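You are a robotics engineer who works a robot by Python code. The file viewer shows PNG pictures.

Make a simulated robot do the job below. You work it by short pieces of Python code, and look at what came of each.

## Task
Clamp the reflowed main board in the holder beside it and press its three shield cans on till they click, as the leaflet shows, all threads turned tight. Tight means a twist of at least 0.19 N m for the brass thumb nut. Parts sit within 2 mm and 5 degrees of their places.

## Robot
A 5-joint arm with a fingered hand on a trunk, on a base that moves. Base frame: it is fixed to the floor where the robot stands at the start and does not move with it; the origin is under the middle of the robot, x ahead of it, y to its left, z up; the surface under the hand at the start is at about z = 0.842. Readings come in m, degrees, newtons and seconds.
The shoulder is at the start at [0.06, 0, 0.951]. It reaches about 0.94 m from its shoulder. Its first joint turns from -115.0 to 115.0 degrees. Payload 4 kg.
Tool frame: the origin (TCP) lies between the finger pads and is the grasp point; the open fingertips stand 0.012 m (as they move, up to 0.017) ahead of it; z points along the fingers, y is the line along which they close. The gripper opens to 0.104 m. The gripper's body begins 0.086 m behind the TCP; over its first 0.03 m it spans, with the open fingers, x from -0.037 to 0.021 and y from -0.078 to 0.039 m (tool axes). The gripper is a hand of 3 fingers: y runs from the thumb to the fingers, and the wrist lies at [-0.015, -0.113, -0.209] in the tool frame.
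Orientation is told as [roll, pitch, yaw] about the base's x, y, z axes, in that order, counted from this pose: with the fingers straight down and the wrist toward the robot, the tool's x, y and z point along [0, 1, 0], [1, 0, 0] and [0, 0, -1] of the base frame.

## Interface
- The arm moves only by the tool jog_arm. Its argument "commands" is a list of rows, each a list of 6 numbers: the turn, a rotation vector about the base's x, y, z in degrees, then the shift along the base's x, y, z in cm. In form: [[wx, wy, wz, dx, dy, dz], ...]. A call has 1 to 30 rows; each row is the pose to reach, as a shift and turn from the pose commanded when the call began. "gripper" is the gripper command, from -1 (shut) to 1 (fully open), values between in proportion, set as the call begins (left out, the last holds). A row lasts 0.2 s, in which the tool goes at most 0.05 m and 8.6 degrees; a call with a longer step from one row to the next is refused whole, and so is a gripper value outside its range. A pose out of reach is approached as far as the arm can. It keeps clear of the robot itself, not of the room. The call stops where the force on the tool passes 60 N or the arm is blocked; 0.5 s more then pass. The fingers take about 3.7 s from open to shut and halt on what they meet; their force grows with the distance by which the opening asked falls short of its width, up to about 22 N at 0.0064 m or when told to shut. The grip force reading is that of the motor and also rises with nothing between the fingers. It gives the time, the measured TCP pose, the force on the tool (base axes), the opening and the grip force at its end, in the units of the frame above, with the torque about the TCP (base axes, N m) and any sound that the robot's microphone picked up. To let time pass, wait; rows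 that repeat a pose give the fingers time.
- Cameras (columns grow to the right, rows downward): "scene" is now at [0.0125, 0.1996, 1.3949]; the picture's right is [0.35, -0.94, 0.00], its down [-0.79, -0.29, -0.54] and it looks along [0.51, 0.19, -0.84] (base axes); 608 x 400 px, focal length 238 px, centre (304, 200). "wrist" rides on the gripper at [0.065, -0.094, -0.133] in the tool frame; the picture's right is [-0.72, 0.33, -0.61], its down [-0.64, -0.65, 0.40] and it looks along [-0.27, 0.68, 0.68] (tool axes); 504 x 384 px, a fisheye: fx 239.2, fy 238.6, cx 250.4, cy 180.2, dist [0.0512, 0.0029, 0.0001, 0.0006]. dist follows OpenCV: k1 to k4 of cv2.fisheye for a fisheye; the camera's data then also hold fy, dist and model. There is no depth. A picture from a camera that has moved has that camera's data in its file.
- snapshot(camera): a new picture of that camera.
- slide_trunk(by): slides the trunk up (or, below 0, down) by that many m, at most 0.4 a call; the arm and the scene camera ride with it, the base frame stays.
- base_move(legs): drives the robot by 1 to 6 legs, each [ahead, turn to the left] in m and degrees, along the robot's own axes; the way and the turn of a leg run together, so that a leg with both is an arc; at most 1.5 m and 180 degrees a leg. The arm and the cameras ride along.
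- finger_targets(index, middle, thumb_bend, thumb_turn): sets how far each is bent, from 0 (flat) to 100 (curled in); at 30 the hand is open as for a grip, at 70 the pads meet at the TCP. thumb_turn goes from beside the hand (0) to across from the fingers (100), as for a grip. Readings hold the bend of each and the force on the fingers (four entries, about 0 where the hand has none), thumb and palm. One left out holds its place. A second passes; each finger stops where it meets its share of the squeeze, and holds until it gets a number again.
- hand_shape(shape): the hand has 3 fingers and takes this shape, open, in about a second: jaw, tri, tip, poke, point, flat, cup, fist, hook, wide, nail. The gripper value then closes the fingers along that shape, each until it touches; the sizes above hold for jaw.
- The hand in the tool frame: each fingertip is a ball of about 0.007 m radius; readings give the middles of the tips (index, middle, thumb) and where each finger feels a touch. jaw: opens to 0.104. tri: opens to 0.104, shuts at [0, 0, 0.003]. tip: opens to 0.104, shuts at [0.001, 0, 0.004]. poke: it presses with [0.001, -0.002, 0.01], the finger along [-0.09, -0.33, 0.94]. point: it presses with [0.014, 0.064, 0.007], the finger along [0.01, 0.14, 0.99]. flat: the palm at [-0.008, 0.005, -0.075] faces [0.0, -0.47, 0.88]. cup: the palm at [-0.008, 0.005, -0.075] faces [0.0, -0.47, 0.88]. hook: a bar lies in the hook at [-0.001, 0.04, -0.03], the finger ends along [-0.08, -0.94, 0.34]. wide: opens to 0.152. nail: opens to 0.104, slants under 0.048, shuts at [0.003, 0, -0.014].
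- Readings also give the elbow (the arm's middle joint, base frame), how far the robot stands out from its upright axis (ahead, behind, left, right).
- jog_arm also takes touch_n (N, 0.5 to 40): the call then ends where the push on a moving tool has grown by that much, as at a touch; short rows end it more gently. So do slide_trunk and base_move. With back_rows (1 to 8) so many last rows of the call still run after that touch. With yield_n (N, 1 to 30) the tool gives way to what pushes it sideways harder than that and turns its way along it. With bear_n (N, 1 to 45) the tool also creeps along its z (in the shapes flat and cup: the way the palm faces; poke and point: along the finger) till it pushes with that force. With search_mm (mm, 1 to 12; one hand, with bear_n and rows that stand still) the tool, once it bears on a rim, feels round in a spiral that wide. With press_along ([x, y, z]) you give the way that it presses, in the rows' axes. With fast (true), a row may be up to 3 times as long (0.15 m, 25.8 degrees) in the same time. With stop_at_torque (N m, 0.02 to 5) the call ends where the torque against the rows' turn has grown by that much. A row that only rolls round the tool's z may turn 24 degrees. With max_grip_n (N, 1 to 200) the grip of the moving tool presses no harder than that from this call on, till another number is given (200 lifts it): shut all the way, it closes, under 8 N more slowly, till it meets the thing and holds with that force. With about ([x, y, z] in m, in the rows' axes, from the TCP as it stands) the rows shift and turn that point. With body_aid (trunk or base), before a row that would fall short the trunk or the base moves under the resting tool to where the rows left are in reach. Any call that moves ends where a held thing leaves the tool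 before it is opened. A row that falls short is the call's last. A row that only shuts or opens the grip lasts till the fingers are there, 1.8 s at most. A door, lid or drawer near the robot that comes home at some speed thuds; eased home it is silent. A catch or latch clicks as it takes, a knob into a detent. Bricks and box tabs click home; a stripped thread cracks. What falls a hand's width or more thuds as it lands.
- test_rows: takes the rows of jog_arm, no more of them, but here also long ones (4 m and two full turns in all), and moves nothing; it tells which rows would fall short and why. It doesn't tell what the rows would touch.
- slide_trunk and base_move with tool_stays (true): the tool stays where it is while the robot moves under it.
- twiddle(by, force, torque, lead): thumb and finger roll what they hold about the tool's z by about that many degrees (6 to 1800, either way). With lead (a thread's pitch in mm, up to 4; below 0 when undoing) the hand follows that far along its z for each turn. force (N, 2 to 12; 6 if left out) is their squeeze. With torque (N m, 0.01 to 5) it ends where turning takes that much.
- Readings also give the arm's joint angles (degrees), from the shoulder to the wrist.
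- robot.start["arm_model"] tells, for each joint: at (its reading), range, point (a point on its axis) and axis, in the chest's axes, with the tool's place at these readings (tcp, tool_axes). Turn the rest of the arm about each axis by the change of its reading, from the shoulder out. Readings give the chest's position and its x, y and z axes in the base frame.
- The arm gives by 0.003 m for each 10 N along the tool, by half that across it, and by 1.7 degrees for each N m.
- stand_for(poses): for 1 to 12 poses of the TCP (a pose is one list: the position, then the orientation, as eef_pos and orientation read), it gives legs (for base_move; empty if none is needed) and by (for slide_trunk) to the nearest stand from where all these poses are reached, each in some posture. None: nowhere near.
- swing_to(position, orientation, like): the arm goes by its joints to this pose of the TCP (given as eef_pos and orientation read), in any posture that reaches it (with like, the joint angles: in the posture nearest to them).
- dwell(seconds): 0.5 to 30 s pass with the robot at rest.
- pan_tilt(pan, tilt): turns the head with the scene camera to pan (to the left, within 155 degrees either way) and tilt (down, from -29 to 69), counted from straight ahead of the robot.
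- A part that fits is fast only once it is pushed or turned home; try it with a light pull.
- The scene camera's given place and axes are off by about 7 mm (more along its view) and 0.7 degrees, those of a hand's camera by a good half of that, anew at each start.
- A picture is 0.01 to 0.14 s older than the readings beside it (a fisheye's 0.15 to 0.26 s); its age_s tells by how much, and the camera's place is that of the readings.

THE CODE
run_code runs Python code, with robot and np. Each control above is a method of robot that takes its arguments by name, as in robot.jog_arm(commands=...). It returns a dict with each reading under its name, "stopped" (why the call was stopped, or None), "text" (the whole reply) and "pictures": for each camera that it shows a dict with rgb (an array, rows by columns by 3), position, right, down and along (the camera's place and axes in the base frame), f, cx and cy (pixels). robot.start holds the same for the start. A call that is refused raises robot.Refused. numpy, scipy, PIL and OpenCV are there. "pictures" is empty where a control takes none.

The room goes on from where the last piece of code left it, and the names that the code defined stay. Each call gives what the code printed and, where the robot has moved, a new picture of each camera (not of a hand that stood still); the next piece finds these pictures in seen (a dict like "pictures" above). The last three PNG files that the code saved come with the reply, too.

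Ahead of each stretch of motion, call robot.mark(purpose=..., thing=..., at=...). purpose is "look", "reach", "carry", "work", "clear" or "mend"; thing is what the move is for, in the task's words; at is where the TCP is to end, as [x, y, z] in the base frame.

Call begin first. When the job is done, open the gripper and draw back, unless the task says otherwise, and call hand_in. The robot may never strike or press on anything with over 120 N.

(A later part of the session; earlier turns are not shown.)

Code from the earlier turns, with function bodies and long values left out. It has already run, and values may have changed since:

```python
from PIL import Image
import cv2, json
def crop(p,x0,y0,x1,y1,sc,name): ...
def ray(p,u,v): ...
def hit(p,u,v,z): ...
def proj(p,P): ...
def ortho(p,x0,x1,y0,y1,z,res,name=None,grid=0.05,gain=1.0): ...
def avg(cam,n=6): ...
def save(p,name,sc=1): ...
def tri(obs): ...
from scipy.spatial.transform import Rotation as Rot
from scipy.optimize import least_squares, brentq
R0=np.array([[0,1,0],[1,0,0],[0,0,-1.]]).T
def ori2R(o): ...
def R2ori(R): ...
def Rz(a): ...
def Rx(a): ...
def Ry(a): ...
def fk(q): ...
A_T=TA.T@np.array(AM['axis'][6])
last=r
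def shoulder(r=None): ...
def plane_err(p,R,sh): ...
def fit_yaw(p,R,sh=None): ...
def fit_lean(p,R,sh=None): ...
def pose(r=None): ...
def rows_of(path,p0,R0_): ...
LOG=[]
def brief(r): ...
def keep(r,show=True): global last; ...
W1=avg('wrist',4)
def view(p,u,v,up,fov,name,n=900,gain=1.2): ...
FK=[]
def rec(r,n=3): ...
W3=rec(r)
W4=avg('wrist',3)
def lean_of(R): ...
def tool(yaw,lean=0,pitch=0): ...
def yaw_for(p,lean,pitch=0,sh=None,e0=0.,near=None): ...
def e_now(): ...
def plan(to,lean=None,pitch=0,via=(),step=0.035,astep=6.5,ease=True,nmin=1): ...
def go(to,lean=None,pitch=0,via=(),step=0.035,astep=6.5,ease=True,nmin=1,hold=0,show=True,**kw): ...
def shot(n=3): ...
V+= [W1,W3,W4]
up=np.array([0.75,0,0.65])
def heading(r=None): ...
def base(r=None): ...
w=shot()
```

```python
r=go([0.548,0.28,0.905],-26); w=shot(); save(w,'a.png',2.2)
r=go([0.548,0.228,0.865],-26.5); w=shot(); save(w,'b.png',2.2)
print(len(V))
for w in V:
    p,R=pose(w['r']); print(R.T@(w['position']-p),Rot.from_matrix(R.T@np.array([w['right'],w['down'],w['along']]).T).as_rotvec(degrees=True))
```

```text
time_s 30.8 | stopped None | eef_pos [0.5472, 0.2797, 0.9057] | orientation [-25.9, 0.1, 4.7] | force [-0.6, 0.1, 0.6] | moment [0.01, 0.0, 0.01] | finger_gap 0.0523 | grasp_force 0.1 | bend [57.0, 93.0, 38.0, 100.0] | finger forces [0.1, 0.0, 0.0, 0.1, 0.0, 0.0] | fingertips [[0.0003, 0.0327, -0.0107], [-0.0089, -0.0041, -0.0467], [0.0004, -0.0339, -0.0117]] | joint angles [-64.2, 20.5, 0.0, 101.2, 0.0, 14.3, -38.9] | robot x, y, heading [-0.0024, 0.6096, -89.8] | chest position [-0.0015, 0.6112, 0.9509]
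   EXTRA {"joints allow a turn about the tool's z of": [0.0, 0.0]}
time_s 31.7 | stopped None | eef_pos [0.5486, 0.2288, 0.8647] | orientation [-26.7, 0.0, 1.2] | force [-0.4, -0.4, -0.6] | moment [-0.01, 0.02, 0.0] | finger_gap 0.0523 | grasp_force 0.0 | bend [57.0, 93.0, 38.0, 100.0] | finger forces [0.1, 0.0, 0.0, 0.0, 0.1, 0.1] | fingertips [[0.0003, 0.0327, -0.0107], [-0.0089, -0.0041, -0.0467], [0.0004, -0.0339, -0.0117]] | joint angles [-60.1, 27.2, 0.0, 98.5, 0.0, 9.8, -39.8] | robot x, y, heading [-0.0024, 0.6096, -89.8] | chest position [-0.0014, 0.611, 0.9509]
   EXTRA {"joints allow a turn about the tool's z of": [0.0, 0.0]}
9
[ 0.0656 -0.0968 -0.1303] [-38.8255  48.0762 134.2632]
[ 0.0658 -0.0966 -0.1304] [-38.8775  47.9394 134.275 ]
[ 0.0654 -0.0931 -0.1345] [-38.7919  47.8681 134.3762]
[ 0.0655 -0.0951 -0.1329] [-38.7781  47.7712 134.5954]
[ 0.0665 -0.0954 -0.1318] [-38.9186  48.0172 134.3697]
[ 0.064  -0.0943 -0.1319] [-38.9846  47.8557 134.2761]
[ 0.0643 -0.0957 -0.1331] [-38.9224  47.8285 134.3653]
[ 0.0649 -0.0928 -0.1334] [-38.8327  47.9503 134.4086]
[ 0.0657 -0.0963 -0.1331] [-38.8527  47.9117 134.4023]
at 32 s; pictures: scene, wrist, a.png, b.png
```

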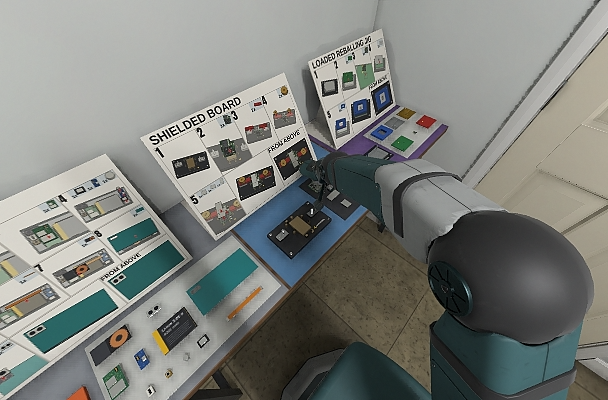

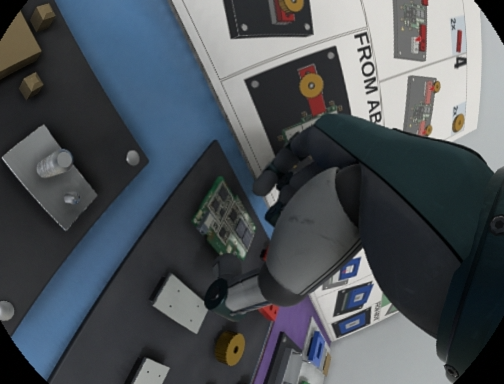

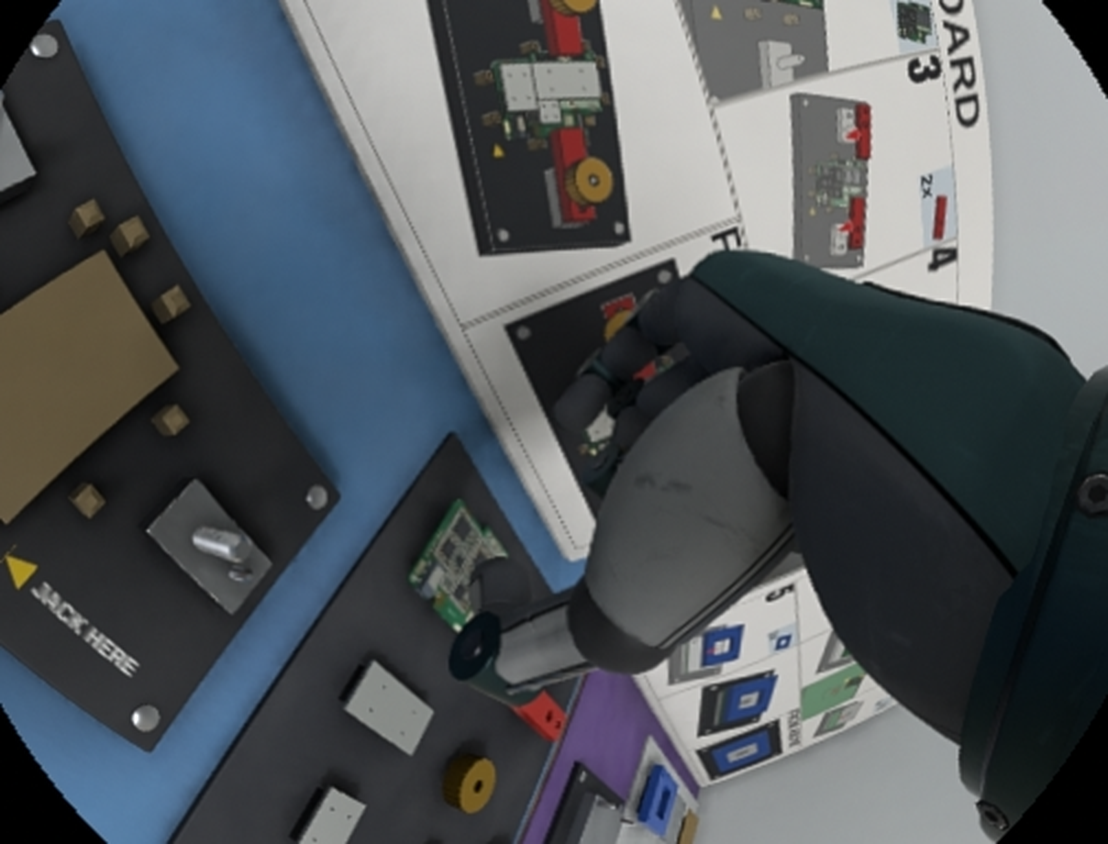

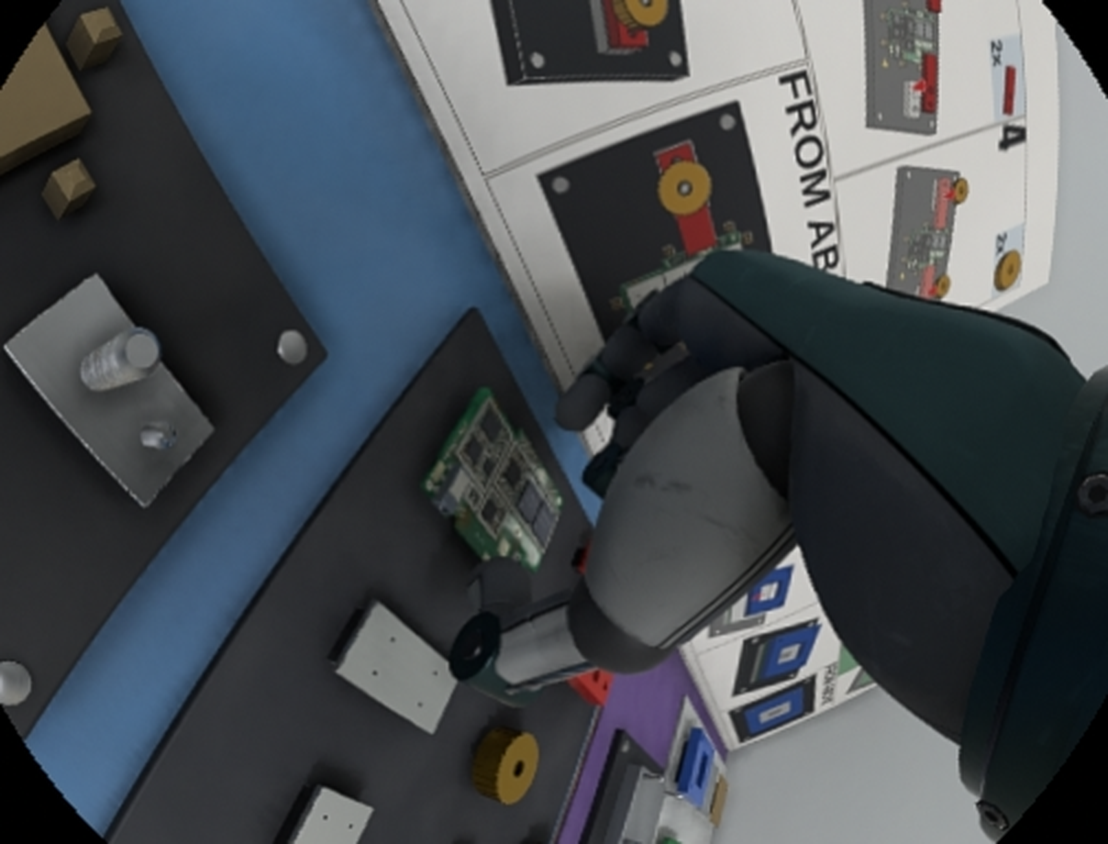

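```python
OBS={}
def add(i,sc,**kw):
    for k,(x,y) in kw.items(): OBS[(i,k)]=np.array([(x+.5)/sc-.5,(y+.5)/sc-.5])
add(0,2.5,sNL=(17,166),sFL=(201,137),sFR=(330,415),sNR=(118,503),pNL=(75,250),pFL=(213,223),pFR=(240,286),pNR=(97,332),mFL=(510,441),mNL=(76,668),
    bFL=(352,588),bNL=(303,618),bNR=(376,726),bFR=(421,691),cFL=(259,695),cNL=(190,740),cNR=(227,795),cFR=(295,745),nut1=(468,828),hFR=(355,428),lBL=(556,341),lTL=(703,246),
    rNL=(180,362),rNR=(221,446),rFR=(264,429),l2=(526,281),l3=(654,238))
add(3,2.2,sNL=(112,289),sFL=(300,269),sFR=(423,594),sNR=(227,687),pNL=(175,412),pFL=(314,383),pFR=(343,464),pNR=(200,506),mNL=(184,821),bFL=(438,758),bNL=(396,787),hFR=(444,604),
    rNL=(286,552),rFL=(333,534),rFR=(369,620),rNR=(324,639),qNL=(222,268),qNR=(240,338),qFR=(283,333))
add(4,2.2,sNL=(322,465),sFL=(484,447),sFR=(579,746),sNR=(428,831),pNL=(392,600),pNR=(420,686),mFL=(675,741),rNL=(486,718),rNR=(508,791),rFR=(544,776),qNL=(426,454),qNR=(445,527),qFR=(482,520),qFL=(465,451),lBL=(728,663))
add(6,2.2,sFL=(191,362),sFR=(388,678),sNR=(269,832),pNL=(128,651),pFL=(256,537),pFR=(307,610),pNR=(201,725),hFR=(403,673),rNL=(287,717),rFL=(319,683),rNR=(335,766),qNL=(107,426),qFL=(154,395),qFR=(205,486),qNR=(162,521),
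    bFL=(417,785),bNL=(392,819),bFR=(452,820),l2=(514,479))
add(7,2.2,sFL=(44,46),sFR=(316,497),sNR=(145,718),pFL=(105,251),pFR=(178,368),pNR=(5,523),hFR=(340,495),mFL=(453,433),rNL=(146,531),rFL=(197,479),rFR=(271,565),rNR=(233,613),
    bFL=(375,661),bNL=(344,709),bNR=(412,754),bFR=(434,711),cFL=(331,786),cFR=(365,806),nut1=(481,785),lBL=(505,326),lTL=(674,259),l2=(480,256),l3=(631,242))
add(8,2.2,sFR=(291,346),pFR=(90,113),hFR=(326,353),mFL=(475,308),rNL=(5,348),rFL=(97,274),rFR=(214,430),rNR=(145,506),bFL=(377,602),bNL=(336,671),bNR=(433,733),cFL=(324,787),cFR=(373,809),nut1=(518,768),lBL=(537,176),lTL=(738,100),l2=(507,84),l3=(690,77))
def campose(p): 
    return np.array(p['position'],float),Rot.from_matrix(np.array([p['right'],p['down'],p['along']]).T).as_matrix()
CT=np.mean([pose(w['r'])[1].T@(w['position']-pose(w['r'])[0]) for w in V],0); CT=np.array([0.065,-0.094,-0.133])
CR=Rot.from_matrix([pose(w['r'])[1].T@campose(w)[1] for w in V]).mean().as_matrix()
def withpose(p,c,R):
    q=dict(p); q['position']=c;q['right'],q['down'],q['along']=R.T; return q
def corr(p,x,src='cam'):
    if src=='cam': c,R=campose(p)
    else:
        t,T=pose(p['r']); c=t+T@CT; R=T@CR
    return withpose(p,c+R@x[:3],R@Rot.from_rotvec(x[3:6]).as_matrix())
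def ba(src,free=0):
    names=sorted({k for _,k in OBS if sum(1 for _,j in OBS if j==k)>=2}); ids=sorted({i for i,_ in OBS})
    X0=np.array([tri([(V[i],*OBS[(i,k)]) for i,j in OBS if j==k])[0] for k in names])
    n=len(names)
    def res(x):
        X=x[6:6+3*n].reshape(-1,3); out=[]
        for a,i in enumerate(ids):
            xx=x[:6]+(x[6+3*n+6*a:12+3*n+6*a] if free else 0)
            ks=[k for k in names if (i,k) in OBS]
            out.append((proj(corr(V[i],xx,src),X[[names.index(k) for k in ks]])-np.array([OBS[(i,k)] for k in ks])).ravel())
        out.append(x[:3]/0.004*0.3); out.append(x[3:6]/0.007*0.3)
        if free: out.append(x[6+3*n:]/np.tile([.001]*3+[.002]*3,len(ids))*0.3)
        return np.concatenate(out)
    sol=least_squares(res,np.r_[np.zeros(6),X0.ravel(),np.zeros(6*len(ids)*free)],loss='soft_l1',f_scale=0.5,x_scale=1e-3)
    cov=np.linalg.inv(sol.jac.T@sol.jac)*0.09
    print(src,free,'rms',np.sqrt(np.mean(sol.fun**2)),'mount',sol.x[:3]*1e3,np.degrees(sol.x[3:6]),'sd',np.sqrt(np.diag(cov))[:3]*1e3)
    if free: print(sol.x[6+3*n:].reshape(-1,6)*1e3)
    return sol.x[:6],dict(zip(names,sol.x[6:6+3*n].reshape(-1,3)))
ba('eef'); ba('cam',1); MX,PT=ba('cam')
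for k,v in PT.items(): print(k,v)
```

```text
eef 0 rms 0.995659528702371 mount [2.3546 8.8123 8.4623] [ 0.1454 -0.7315 -0.3576] sd [1.4152 1.5255 0.4521]
cam 1 rms 0.3822935406811959 mount [4.5316 6.039  8.9105] [-0.1605  0.0336  0.0706] sd [4.0084 3.8384 1.6961]
[[-0.452  -1.0129  0.0504  0.0533 -0.2632 -0.5063]
 [-0.0057  1.1065  1.3917  0.1    -0.0156 -2.2708]
 [ 0.5288 -0.4124 -0.4674 -1.4779  1.1684  2.2024]
 [ 0.1578 -0.7738 -0.344  -0.4185 -0.1657  1.1947]
 [-0.6433  0.7321 -1.405   1.543   0.3091 -2.2325]
 [ 0.6619  0.7127  1.4095 -0.0096 -0.9562  1.5029]]
cam 0 rms 0.9854762179561806 mount [ 5.2693 10.7046  8.125 ] [ 0.3169 -0.8448  0.4454] sd [1.5456 1.6587 0.4622]
bFL [0.487  0.246  0.8532]
bFR [0.4888 0.2044 0.8521]
bNL [0.4674 0.2451 0.8521]
bNR [0.4685 0.2035 0.8532]
cFL [0.442  0.2312 0.8532]
cFR [0.443  0.2128 0.8532]
hFR [0.5178 0.2986 0.8541]
l2 [0.62   0.3335 0.8714]
l3 [0.6494 0.3145 0.9246]
lBL [0.6193 0.301  0.8687]
lTL [0.6597 0.2997 0.9374]
mFL [0.5851 0.2709 0.8443]
mNL [0.3961 0.2658 0.841 ]
nut1 [0.4725 0.1592 0.858 ]
pFL [0.4947 0.3952 0.8655]
pFR [0.4949 0.3624 0.8657]
pNL [0.4407 0.3938 0.8659]
pNR [0.4423 0.36   0.8646]
qFL [0.4877 0.4487 0.8653]
qFR [0.4879 0.4181 0.8661]
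qNL [0.4692 0.4483 0.8694]
qNR [0.4703 0.4175 0.8673]
rFL [0.4815 0.3387 0.8667]
rFR [0.483  0.3061 0.8624]
rNL [0.4642 0.3381 0.8646]
rNR [0.4652 0.306  0.8629]
sFL [0.5056 0.4522 0.8595]
sFR [0.51   0.3059 0.856 ]
sNL [0.4257 0.4492 0.8602]
sNR [0.4304 0.3032 0.8561]
at 32 s; pictures: none, as the robot has not moved
```

```python
def fkw(r):
    p,R=fk(r['joint angles']); C=np.array(r['chest axes']).T
    return np.array(r['chest position'])+C@p,C@R
for w in V:
    p,R=pose(w['r']); c,Rc_=campose(w); T=Rc_@CR.T; pc=c-T@CT; pf,Rf=fkw(w['r'])
    print(p,'cam',(pc-p)*1e3,Rot.from_matrix(T@R.T).as_rotvec(degrees=True).round(2),'fk',(pf-p)*1e3,Rot.from_matrix(Rf@R.T).as_rotvec(degrees=True).round(2))
ims=[]
for sh,b,tips,g,w,rr in FK:
    sc=4; im=np.ascontiguousarray(cv2.resize(np.clip(w['rgb']*1.5,0,255).astype(np.uint8),None,fx=sc,fy=sc,interpolation=cv2.INTER_CUBIC))
    for x,col in ((np.zeros(6),(255,0,0)),(np.array([.0045,.006,.0089,0,0,0]),(0,255,0))):
        q=withpose(w,CT+CR@x[:3],CR@Rot.from_rotvec(x[3:]).as_matrix())
        for t in tips:
            u=(proj(q,t)+.5)*sc-.5; rad=0.007/np.linalg.norm(t-q['position'])*239*sc
            cv2.circle(im,(int(u[0]),int(u[1])),int(rad),col,1)
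    ims.append(im[130*sc:335*sc,170*sc:300*sc])
Image.fromarray(np.hstack(ims)).save('a.png')
```

```text
[0.5318 0.2187 0.9299] cam [-2.5777 -0.2271 -2.5899] [ 0.07 -0.09  0.1 ] fk [-1.0471 -0.2318 -1.1466] [ 0.07 -0.08  0.08]
[0.5316 0.2189 0.93  ] cam [-2.5885 -0.2908 -2.5052] [-0.03 -0.04  0.08] fk [-1.7977  0.1442 -2.0133] [-0.1   0.06  0.18]
[0.5306 0.2176 0.9279] cam [0.4981 0.8441 1.3389] [0.01 0.06 0.03] fk [-0.5546  0.0143 -0.0535] [-0.03  0.1  -0.02]
[0.5304 0.3304 0.9216] cam [-1.5696 -0.4279 -0.3871] [ 0.01  0.17 -0.15] fk [-0.1897 -1.0094 -0.2715] [-0.02  0.1  -0.15]
[0.4708 0.4195 0.9288] cam [-1.8768  0.2    -1.0528] [ 0.06 -0.06 -0.03] fk [-0.9004 -0.4292 -0.3322] [ 0.07 -0.06 -0.03]
[0.3282 0.4998 0.9357] cam [ 1.5652 -0.1459 -0.3569] [-0.01 -0.13  0.03] fk [ 0.8375  0.2275 -0.8198] [-0.03 -0.02  0.04]
[0.5527 0.3826 0.934 ] cam [-1.5639 -1.0932  0.4816] [-0.07  0.02 -0.03] fk [-0.3115 -0.926   0.768 ] [-0.06 -0.02  0.02]
[0.5472 0.2797 0.9057] cam [1.1863 0.2696 0.3338] [ 0.05 -0.02 -0.01] fk [-0.1974 -1.3844  0.487 ] [ 0.03 -0.03 -0.08]
[0.5486 0.2288 0.8647] cam [-2.3914  0.6597 -0.246 ] [ 0.02 -0.   -0.02] fk [-1.1782 -1.8954  0.6099] [ 0.05 -0.04 -0.04]
at 32 s; pictures: a.png
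```

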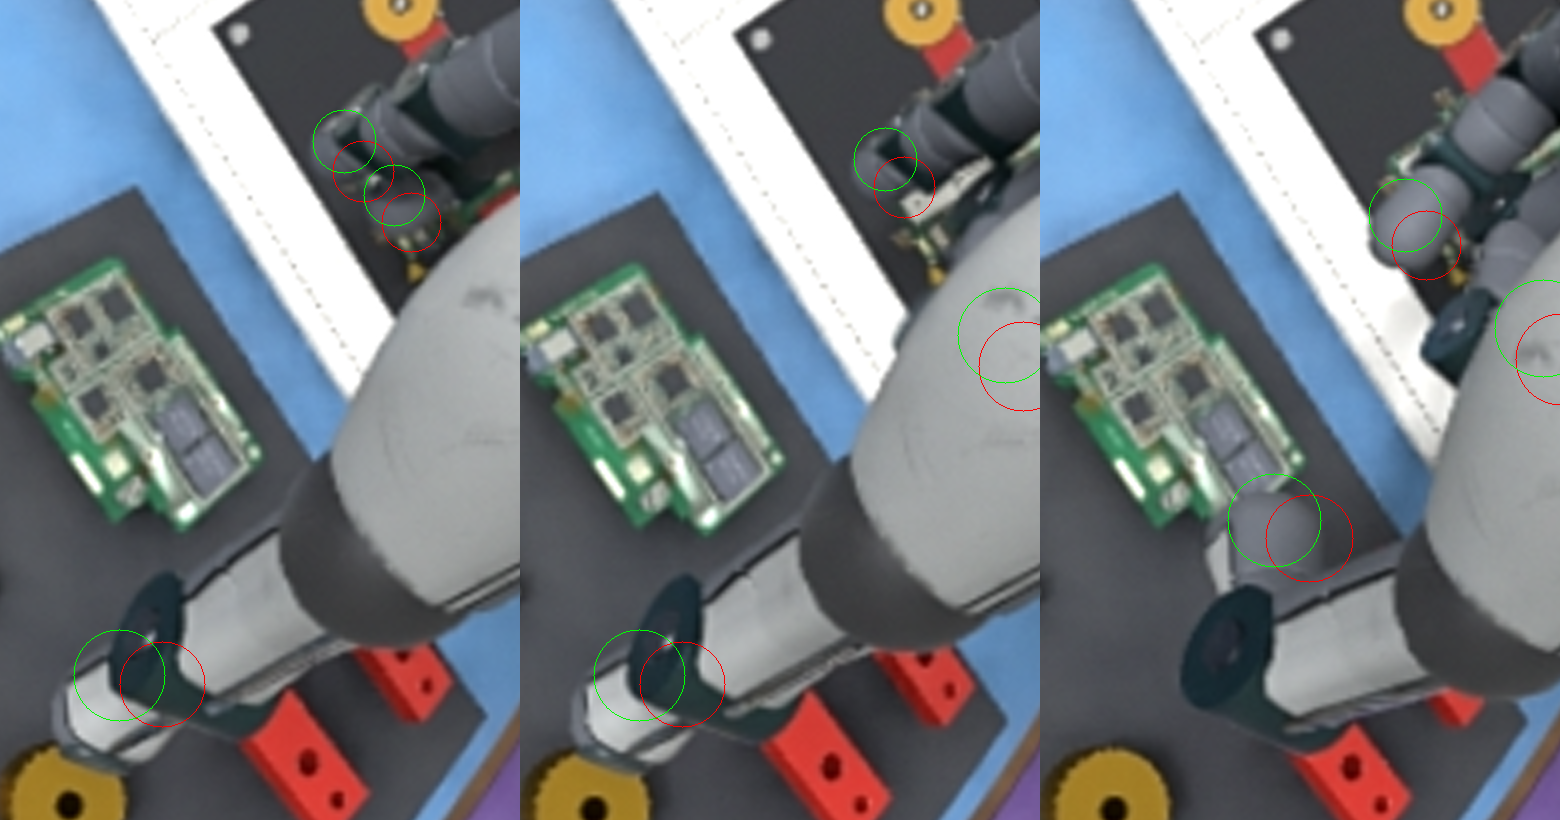

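```python
def tpose(p,src):
    if src=='cam':
        c,R=campose(p); T=R@CR.T; return c-T@CT,T
    if src=='eef': return pose(p['r'])
    if src=='fk': return fkw(p['r'])
    ws={'mix':(1,1,0),'all':(1,1,2)}[src]; L=[tpose(p,k) for k in('cam','eef','fk')]
    return np.average([a for a,_ in L],0,ws),Rot.from_matrix([b for _,b in L]).mean(np.array(ws,float)).as_matrix()
def corr(p,x=None,src='all'):
    x=MX if x is None else x
    if ('_'+src) not in p: p['_'+src]=tpose(p,src)
    t,T=p['_'+src]; c=t+T@CT; R=T@CR
    return withpose(p,c+R@x[:3],R@Rot.from_rotvec(x[3:6]).as_matrix())
for src in('fk','mix','all'): MX,PT=ba(src)
MX,PT=ba('all',1)
for k,v in PT.items(): print(k,v,[ (i,(proj(corr(V[i]),v)-OBS[(i,k)]).round(1).tolist()) for i,j in OBS if j==k])
```

```text
fk 0 rms 0.6952553581796519 mount [5.0264 5.068  7.0998] [-0.1378 -0.4047 -0.325 ] sd [1.2916 1.3509 0.3886]
mix 0 rms 0.6429195893659807 mount [-2.3115 15.8964  9.9481] [-0.0645 -0.8891  0.1638] sd [1.3755 1.4567 0.3844]
all 0 rms 0.6306048413519576 mount [ 1.0783 10.6756  8.6104] [-0.1234 -0.6376 -0.0879] sd [1.2983 1.3545 0.3747]
all 1 rms 0.3789337901650549 mount [4.4701 5.6131 8.309 ] [-0.2127  0.0562 -0.0128] sd [3.918  3.6935 1.6326]
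[[-0.9551 -0.1154  0.078  -0.1862 -0.4166 -1.0914]
 [-0.0409  1.09    0.9688 -0.3556 -0.0706 -1.537 ]
 [ 0.0762 -0.4693 -0.2947 -1.3721  0.8123  2.5545]
 [ 0.547  -0.1883 -0.4369 -0.8418 -0.0281  0.9335]
 [ 0.2538 -0.412  -0.5663  2.5729  0.6675 -2.1684]
 [ 0.2578  0.5358  0.7167  0.3001 -0.8812  1.4193]]
bFL [0.4906 0.2474 0.8568] [(0, [-0.8, -0.1]), (3, [0.7, 0.3]), (6, [-0.2, 0.7]), (7, [0.1, -0.3]), (8, [0.8, 0.2])]
bFR [0.4916 0.2062 0.8569] [(0, [-1.3, 0.0]), (6, [0.6, 0.0]), (7, [0.5, -0.5])]
bNL [0.4711 0.2466 0.8556] [(0, [-0.7, 0.1]), (3, [0.3, 0.0]), (6, [0.5, 0.4]), (7, [0.6, -0.6]), (8, [0.7, 0.3])]
bNR [0.4722 0.2053 0.8567] [(0, [-1.1, -0.1]), (7, [0.6, -0.3]), (8, [0.4, -0.2])]
cFL [0.4461 0.233  0.8562] [(0, [-0.9, -0.2]), (7, [1.0, 0.3]), (8, [0.4, -0.4])]
cFR [0.4462 0.215  0.8575] [(0, [-2.2, 0.1]), (7, [0.9, -0.5]), (8, [0.5, -0.5])]
hFR [0.5215 0.299  0.8565] [(0, [-0.7, -0.4]), (3, [0.9, 0.6]), (6, [0.0, 0.2]), (7, [0.1, -0.6]), (8, [0.7, 1.2])]
l2 [0.6246 0.334  0.873 ] [(0, [-1.0, 0.1]), (6, [0.3, 0.2]), (7, [0.0, -1.6]), (8, [0.7, 1.2])]
l3 [0.6539 0.3155 0.9262] [(0, [-1.0, 0.1]), (7, [0.6, -1.1]), (8, [0.1, 0.8])]
lBL [0.6231 0.301  0.8709] [(0, [-0.8, 0.1]), (4, [-0.2, 2.2]), (7, [0.1, -1.1]), (8, [0.5, 0.5])]
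lTL [0.6642 0.3012 0.9394] [(0, [-1.1, -0.4]), (7, [0.6, -1.5]), (8, [-0.1, 1.8])]
mFL [0.588  0.2712 0.8476] [(0, [-1.2, 0.2]), (4, [0.4, 0.0]), (7, [0.5, -0.8]), (8, [0.2, 0.7])]
mNL [0.4007 0.2673 0.845 ] [(0, [-0.4, -0.2]), (3, [1.0, 0.7])]
nut1 [0.4761 0.161  0.8619] [(0, [-0.8, -0.3]), (7, [-0.5, -0.2]), (8, [0.2, -0.2])]
pFL [0.4992 0.396  0.8652] [(0, [-1.1, 0.2]), (3, [0.3, 1.8]), (6, [0.6, -0.2]), (7, [-0.5, -1.1])]
pFR [0.4994 0.3627 0.8656] [(0, [-0.9, 1.0]), (3, [0.2, 1.2]), (6, [0.3, 0.4]), (7, [-0.2, -1.1]), (8, [1.6, 1.5])]
pNL [0.4451 0.3953 0.8653] [(0, [-1.3, 0.9]), (3, [0.1, 1.7]), (4, [0.4, -0.5]), (6, [0.3, -0.0])]
pNR [0.4458 0.3615 0.8653] [(0, [-0.8, -1.4]), (3, [1.3, 1.7]), (4, [-0.9, -0.4]), (6, [-0.4, 0.3]), (7, [0.1, -0.3])]
qFL [0.492  0.4509 0.8669] [(4, [-1.1, -0.5]), (6, [0.6, -0.2])]
qFR [0.4932 0.4194 0.8649] [(3, [0.5, 1.6]), (4, [-0.7, -0.3]), (6, [0.5, -0.0])]
qNL [0.4744 0.4505 0.8671] [(3, [0.7, 1.8]), (4, [1.0, -0.2]), (6, [-1.3, -0.2])]
qNR [0.4753 0.4191 0.8658] [(3, [0.5, 1.9]), (4, [0.5, -0.4]), (6, [-0.2, -0.0])]
rFL [0.4859 0.339  0.8672] [(3, [0.6, 1.5]), (6, [0.3, 0.3]), (7, [-0.1, -0.8]), (8, [1.7, 1.5])]
rFR [0.4865 0.307  0.8658] [(0, [-0.7, -0.2]), (3, [0.4, 0.8]), (4, [-0.6, -1.1]), (7, [0.4, -0.9]), (8, [1.5, 1.8])]
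rNL [0.4684 0.3386 0.8661] [(0, [-0.8, 1.1]), (3, [1.0, 1.3]), (4, [-0.2, 1.7]), (6, [-0.0, 1.1]), (7, [0.2, -1.0]), (8, [1.7, 1.2])]
rNR [0.4692 0.307  0.8658] [(0, [-2.5, -0.0]), (3, [1.0, 1.1]), (4, [1.0, 0.3]), (6, [-0.1, -0.2]), (7, [-0.2, -0.4]), (8, [1.9, 0.9])]
sFL [0.5112 0.454  0.8575] [(0, [-0.7, 0.3]), (3, [-0.1, 1.6]), (4, [0.6, 0.1]), (6, [0.4, -0.6]), (7, [-0.9, -1.1])]
sFR [0.5135 0.3064 0.8589] [(0, [-1.0, -0.3]), (3, [0.7, 0.9]), (4, [-0.2, 0.4]), (6, [0.3, 0.0]), (7, [0.3, -0.9]), (8, [0.8, 1.3])]
sNL [0.431  0.4526 0.857 ] [(0, [-0.6, 0.3]), (3, [0.6, 1.8]), (4, [-0.1, -0.4])]
sNR [0.4338 0.3044 0.8583] [(0, [-0.9, -0.0]), (3, [0.9, 1.1]), (4, [-0.6, 0.2]), (6, [0.3, 0.5]), (7, [0.2, -0.5])]
at 32 s; pictures: none, as the robot has not moved
```

```python
def zoom(p,u,v,h=20,sc=10,gain=1.5,pts=(),circ=(),lines=()):
    u=int(round(u));v=int(round(v))
    M=np.array([[sc,0,(h-u)*sc],[0,sc,(h-v)*sc]],float)
    im=np.ascontiguousarray(np.clip(cv2.warpAffine(np.asarray(p['rgb'],np.float32),M,(2*h*sc,2*h*sc),flags=cv2.INTER_CUBIC)*gain,0,255).astype(np.uint8))
    f=lambda q:(int(round((q[0]-u+h)*sc)),int(round((q[1]-v+h)*sc)))
    st=10 if sc>=5 else 20
    for a in range(u-h,u+h):
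        if a%st==0: x=f((a,0))[0]; cv2.line(im,(x,0),(x,8),(255,255,0)); cv2.putText(im,str(a),(x-12,20),0,0.4,(255,255,0))
    for a in range(v-h,v+h):
        if a%st==0: y=f((0,a))[1]; cv2.line(im,(0,y),(8,y),(255,255,0)); cv2.putText(im,str(a),(10,y+4),0,0.4,(255,255,0))
    for q in pts: cv2.drawMarker(im,f(q),(255,0,255),0,7,1)
    for q,rad in circ: cv2.circle(im,f(q),int(rad*sc),(0,255,0),1,cv2.LINE_AA)
    for L in lines: cv2.polylines(im,[np.array([f(q) for q in L],np.int32)],True,(0,255,255),1,cv2.LINE_AA)
    return im
def grid(ims,n,name):
    ims=list(ims)
    while len(ims)%n: ims.append(np.zeros_like(ims[0]))
    Image.fromarray(np.vstack([np.hstack(ims[i:i+n]) for i in range(0,len(ims),n)])).save(name)
grid([zoom(V[5],262,185),zoom(V[3],226,270),zoom(V[5],226,270),zoom(V[4],262,185),zoom(V[0],198,308),zoom(V[0],262,174)],3,'a.png')
grid([zoom(V[8],225,220,50,10,2.0)],1,'b.png')
grid([zoom(V[8],200,330,55,9,2.0)],1,'c.png')
```

```text
at 32 s; pictures: a.png, b.png, c.png
```

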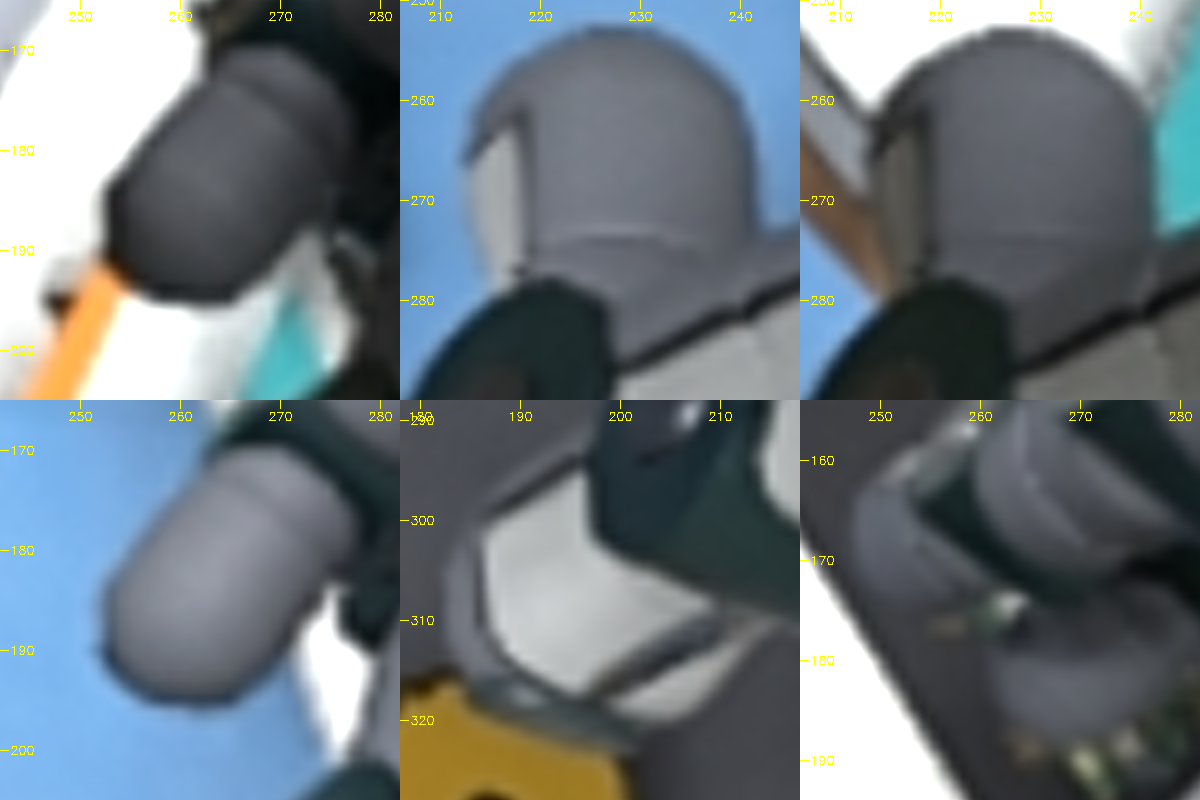

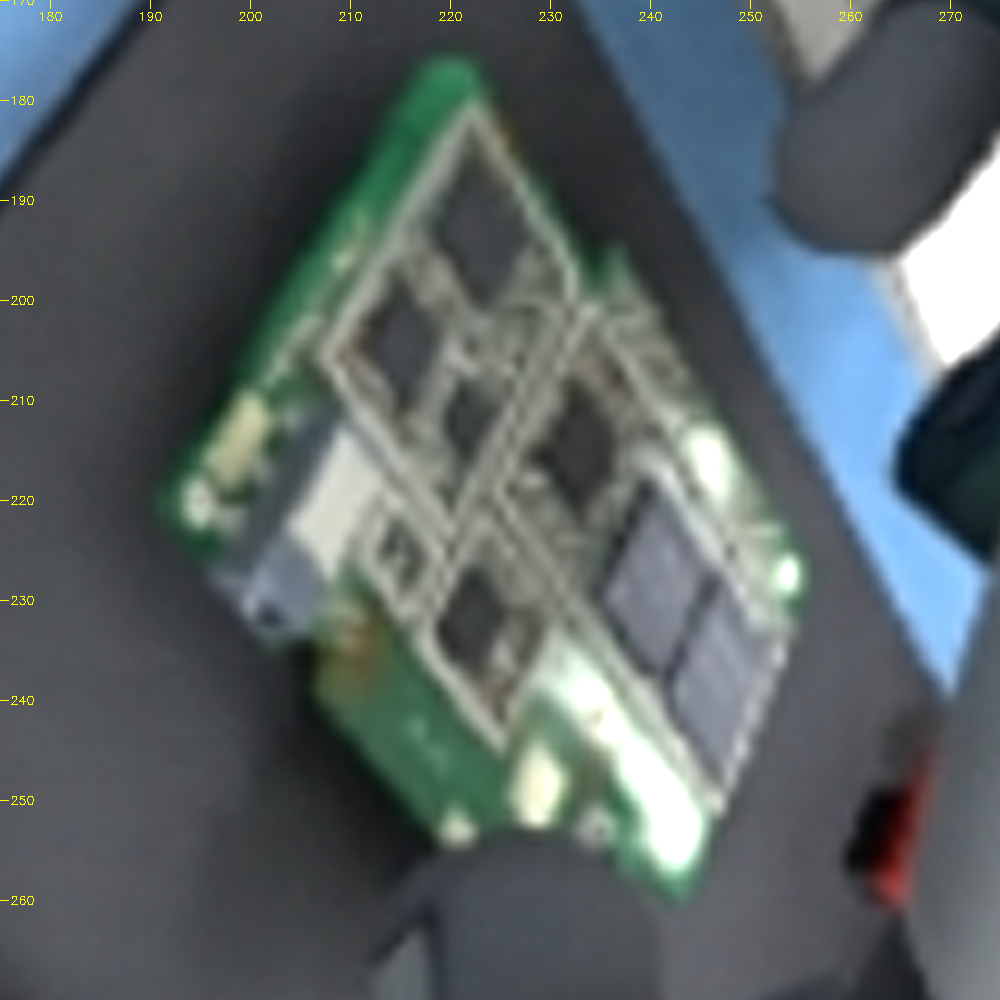

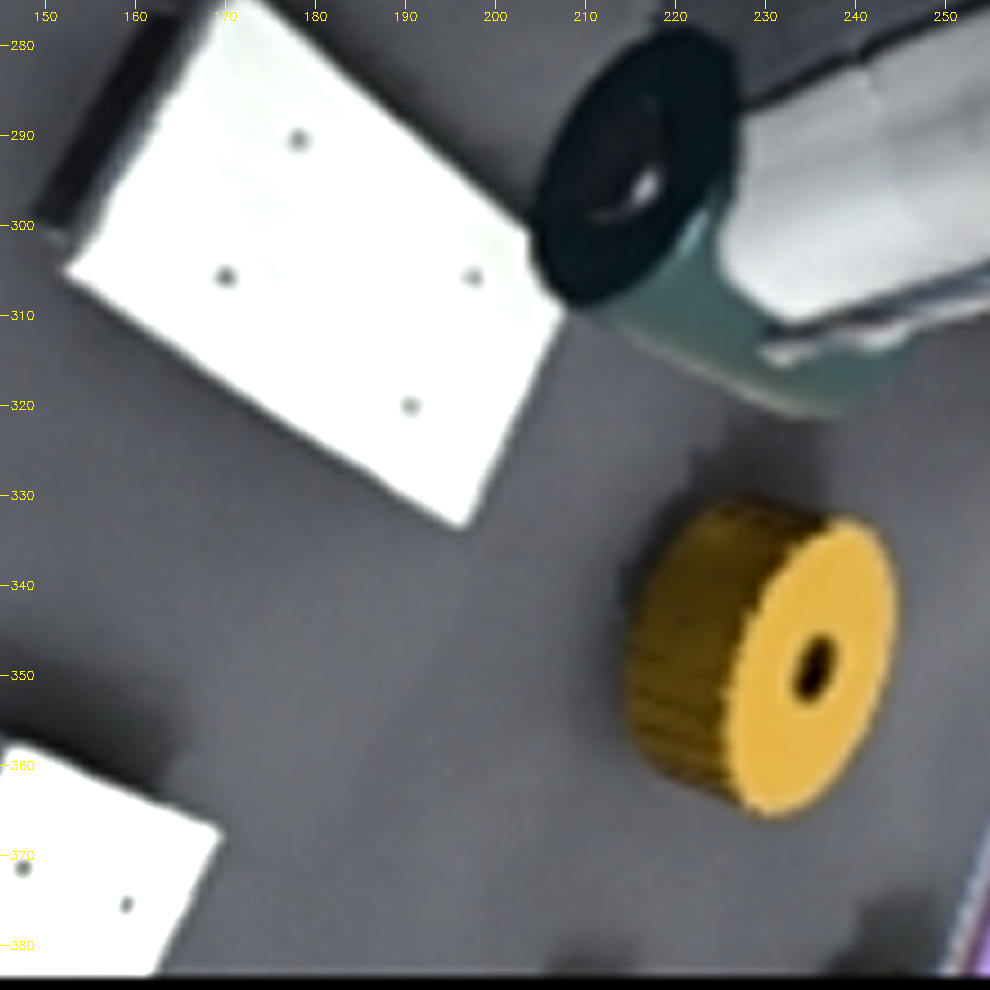

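```python
TIPO=[([0.0003,0.0327,-0.0107],(261.3,186.6)),([0.0004,-0.0339,-0.0117],(227.3,266.5)),([-0.0002,-0.0587,0.0018],(196.5,308.5)),([0.0059,0.0585,0.0026],(254.5,168.3)),([-0.011,0.0586,0.0044],(268.5,181))]
def ba(src='all',free=1,tipsd=1.5,verbose=True):
    names=sorted({k for _,k in OBS if sum(1 for _,j in OBS if j==k)>=2}); ids=sorted({i for i,_ in OBS})
    X0=np.array([tri([(corr(V[i]),*OBS[(i,k)]) for i,j in OBS if j==k])[0] for k in names])
    n=len(names); IX={i:[a for a,k in enumerate(names) if (i,k) in OBS] for i in ids}; UV={i:np.array([OBS[(i,names[a])] for a in IX[i]]) for i in ids}
    def res(x):
        X=x[6:6+3*n].reshape(-1,3); out=[]
        for a,i in enumerate(ids):
            out.append((proj(corr(V[i],x[:6]+x[6+3*n+6*a:12+3*n+6*a],src),X[IX[i]])-UV[i]).ravel())
        q=withpose(V[0],CT+CR@x[:3],CR@Rot.from_rotvec(x[3:6]).as_matrix())
        out.append((proj(q,[t for t,_ in TIPO])-np.array([u for _,u in TIPO])).ravel()*0.3/tipsd)
        out.append(x[:3]/0.005*0.3); out.append(x[3:6]/0.007*0.3)
        out.append(x[6+3*n:]/np.tile([.0006]*3+[.0015]*3,len(ids))*0.3)
        return np.concatenate(out)
    sol=least_squares(res,np.r_[MX,X0.ravel(),np.zeros(6*len(ids))],loss='soft_l1',f_scale=0.5,x_scale=1e-3)
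    cov=np.linalg.inv(sol.jac.T@sol.jac)*0.09; x=sol.x
    print('rms',np.sqrt(np.mean(sol.fun**2)),'mount',x[:3]*1e3,np.degrees(x[3:6]),'sd',np.sqrt(np.diag(cov))[:3]*1e3)
    q=withpose(V[0],CT+CR@x[:3],CR@Rot.from_rotvec(x[3:6]).as_matrix())
    if verbose: print('tips',(proj(q,[t for t,_ in TIPO])-np.array([u for _,u in TIPO])).round(1).tolist()); print(x[6+3*n:].reshape(-1,6)*1e3)
    return x[:6],dict(zip(names,x[6:6+3*n].reshape(-1,3))),{i:corr(V[i],x[:6]+x[6+3*n+6*a:12+3*n+6*a],src) for a,i in enumerate(ids)}
MX,PT,CV=ba()
c=[0.548,0.225,0.855]
grid([ortho(CV[i],0.51,0.59,0.185,0.27,0.855,0.0002,grid=0.02,gain=1.5) for i in(0,3,4,6,7,8)],3,'a.png')
grid([zoom(CV[i],*proj(CV[i],c),40,7,1.5) for i in(0,3,6,7)],2,'b.png')
```

```text
rms 0.3883575564263959 mount [5.3573 2.3911 9.4876] [-0.2302  0.0565 -0.1213] sd [0.7092 0.7372 0.9699]
tips [[-1.1, 0.4], [-1.3, -2.1], [1.3, -5.1], [0.0, 0.0], [-1.4, 0.8]]
[[-0.5808  0.2244  0.126  -0.5159 -0.776  -0.7994]
 [ 0.3094  1.5145  1.1436 -0.5616  0.4273 -1.5494]
 [ 0.4239  0.2142  0.0927 -1.4765  0.889   1.9802]
 [ 0.3358 -0.401  -0.7366 -0.6166  0.0474  0.7405]
 [ 0.0925 -0.6058 -1.2517  2.7275  0.5021 -1.9399]
 [-0.0345  0.406  -0.0142  0.2395 -0.5131  1.2404]]
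at 32 s; pictures: a.png, b.png
```

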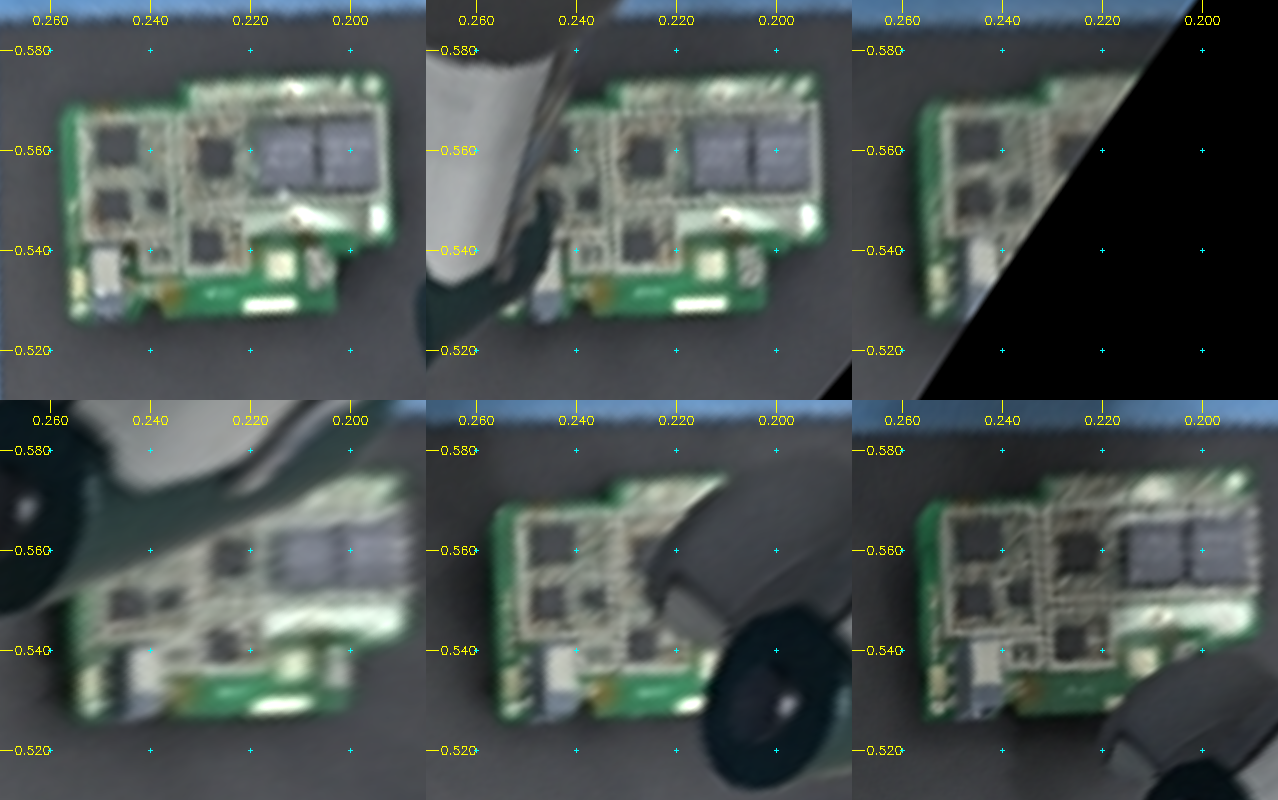

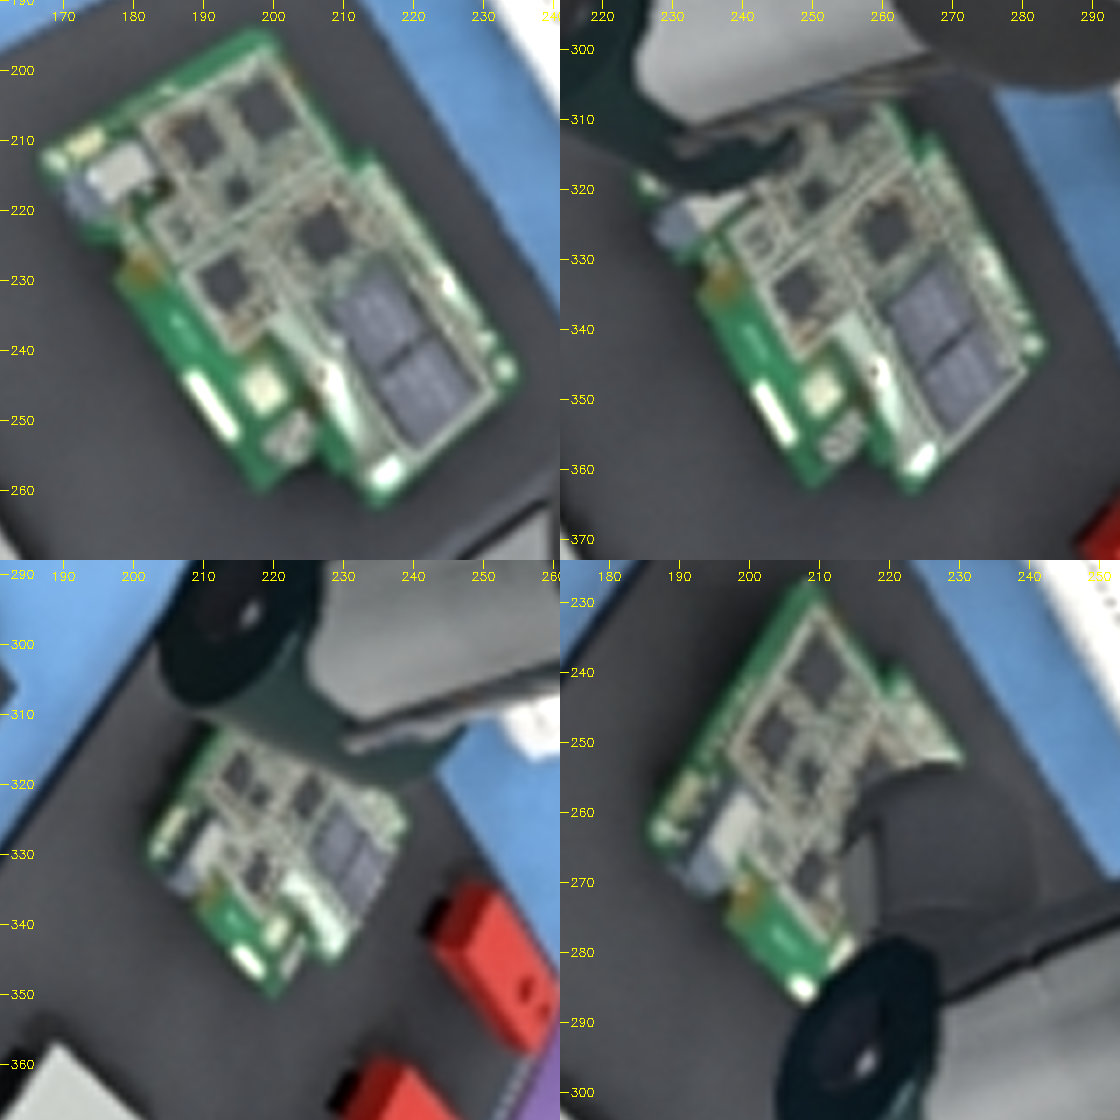

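```python
grid([zoom(CV[3],118,198,56,10,1.8)],1,'a.png')
grid([zoom(CV[6],96,286,62,9,2.2)],1,'b.png')
grid([zoom(CV[7],56,126,44,6,2.4),zoom(CV[7],72,230,66,4,2.4),zoom(CV[8],44,54,66,4,2.4),zoom(CV[8],56,176,44,6,1.8)],2,'c.png')
for k in sorted(PT): print(k,PT[k])
```

```text
bFL [0.4934 0.249  0.857 ]
bFR [0.4944 0.2076 0.8572]
bNL [0.4737 0.2482 0.8559]
bNR [0.4749 0.2068 0.8571]
cFL [0.4487 0.2346 0.8566]
cFR [0.4488 0.2165 0.8579]
hFR [0.5243 0.3009 0.8567]
l2 [0.6278 0.336  0.8731]
l3 [0.6573 0.3176 0.9265]
lBL [0.6263 0.303  0.8711]
lTL [0.6676 0.3032 0.9397]
mFL [0.5911 0.273  0.8477]
mNL [0.4031 0.269  0.8453]
nut1 [0.4788 0.1623 0.8624]
pFL [0.5018 0.3981 0.8654]
pFR [0.5021 0.3648 0.8658]
pNL [0.4476 0.3975 0.8656]
pNR [0.4483 0.3636 0.8655]
qFL [0.4944 0.4532 0.8672]
qFR [0.4957 0.4217 0.8651]
qNL [0.4768 0.4528 0.8673]
qNR [0.4778 0.4213 0.866 ]
rFL [0.4885 0.341  0.8675]
rFR [0.4892 0.3089 0.8661]
rNL [0.4709 0.3406 0.8663]
rNR [0.4719 0.3089 0.8661]
sFL [0.5137 0.4564 0.8576]
sFR [0.5162 0.3083 0.8591]
sNL [0.4333 0.4549 0.857 ]
sNR [0.4363 0.3062 0.8585]
at 32 s; pictures: a.png, b.png, c.png
```

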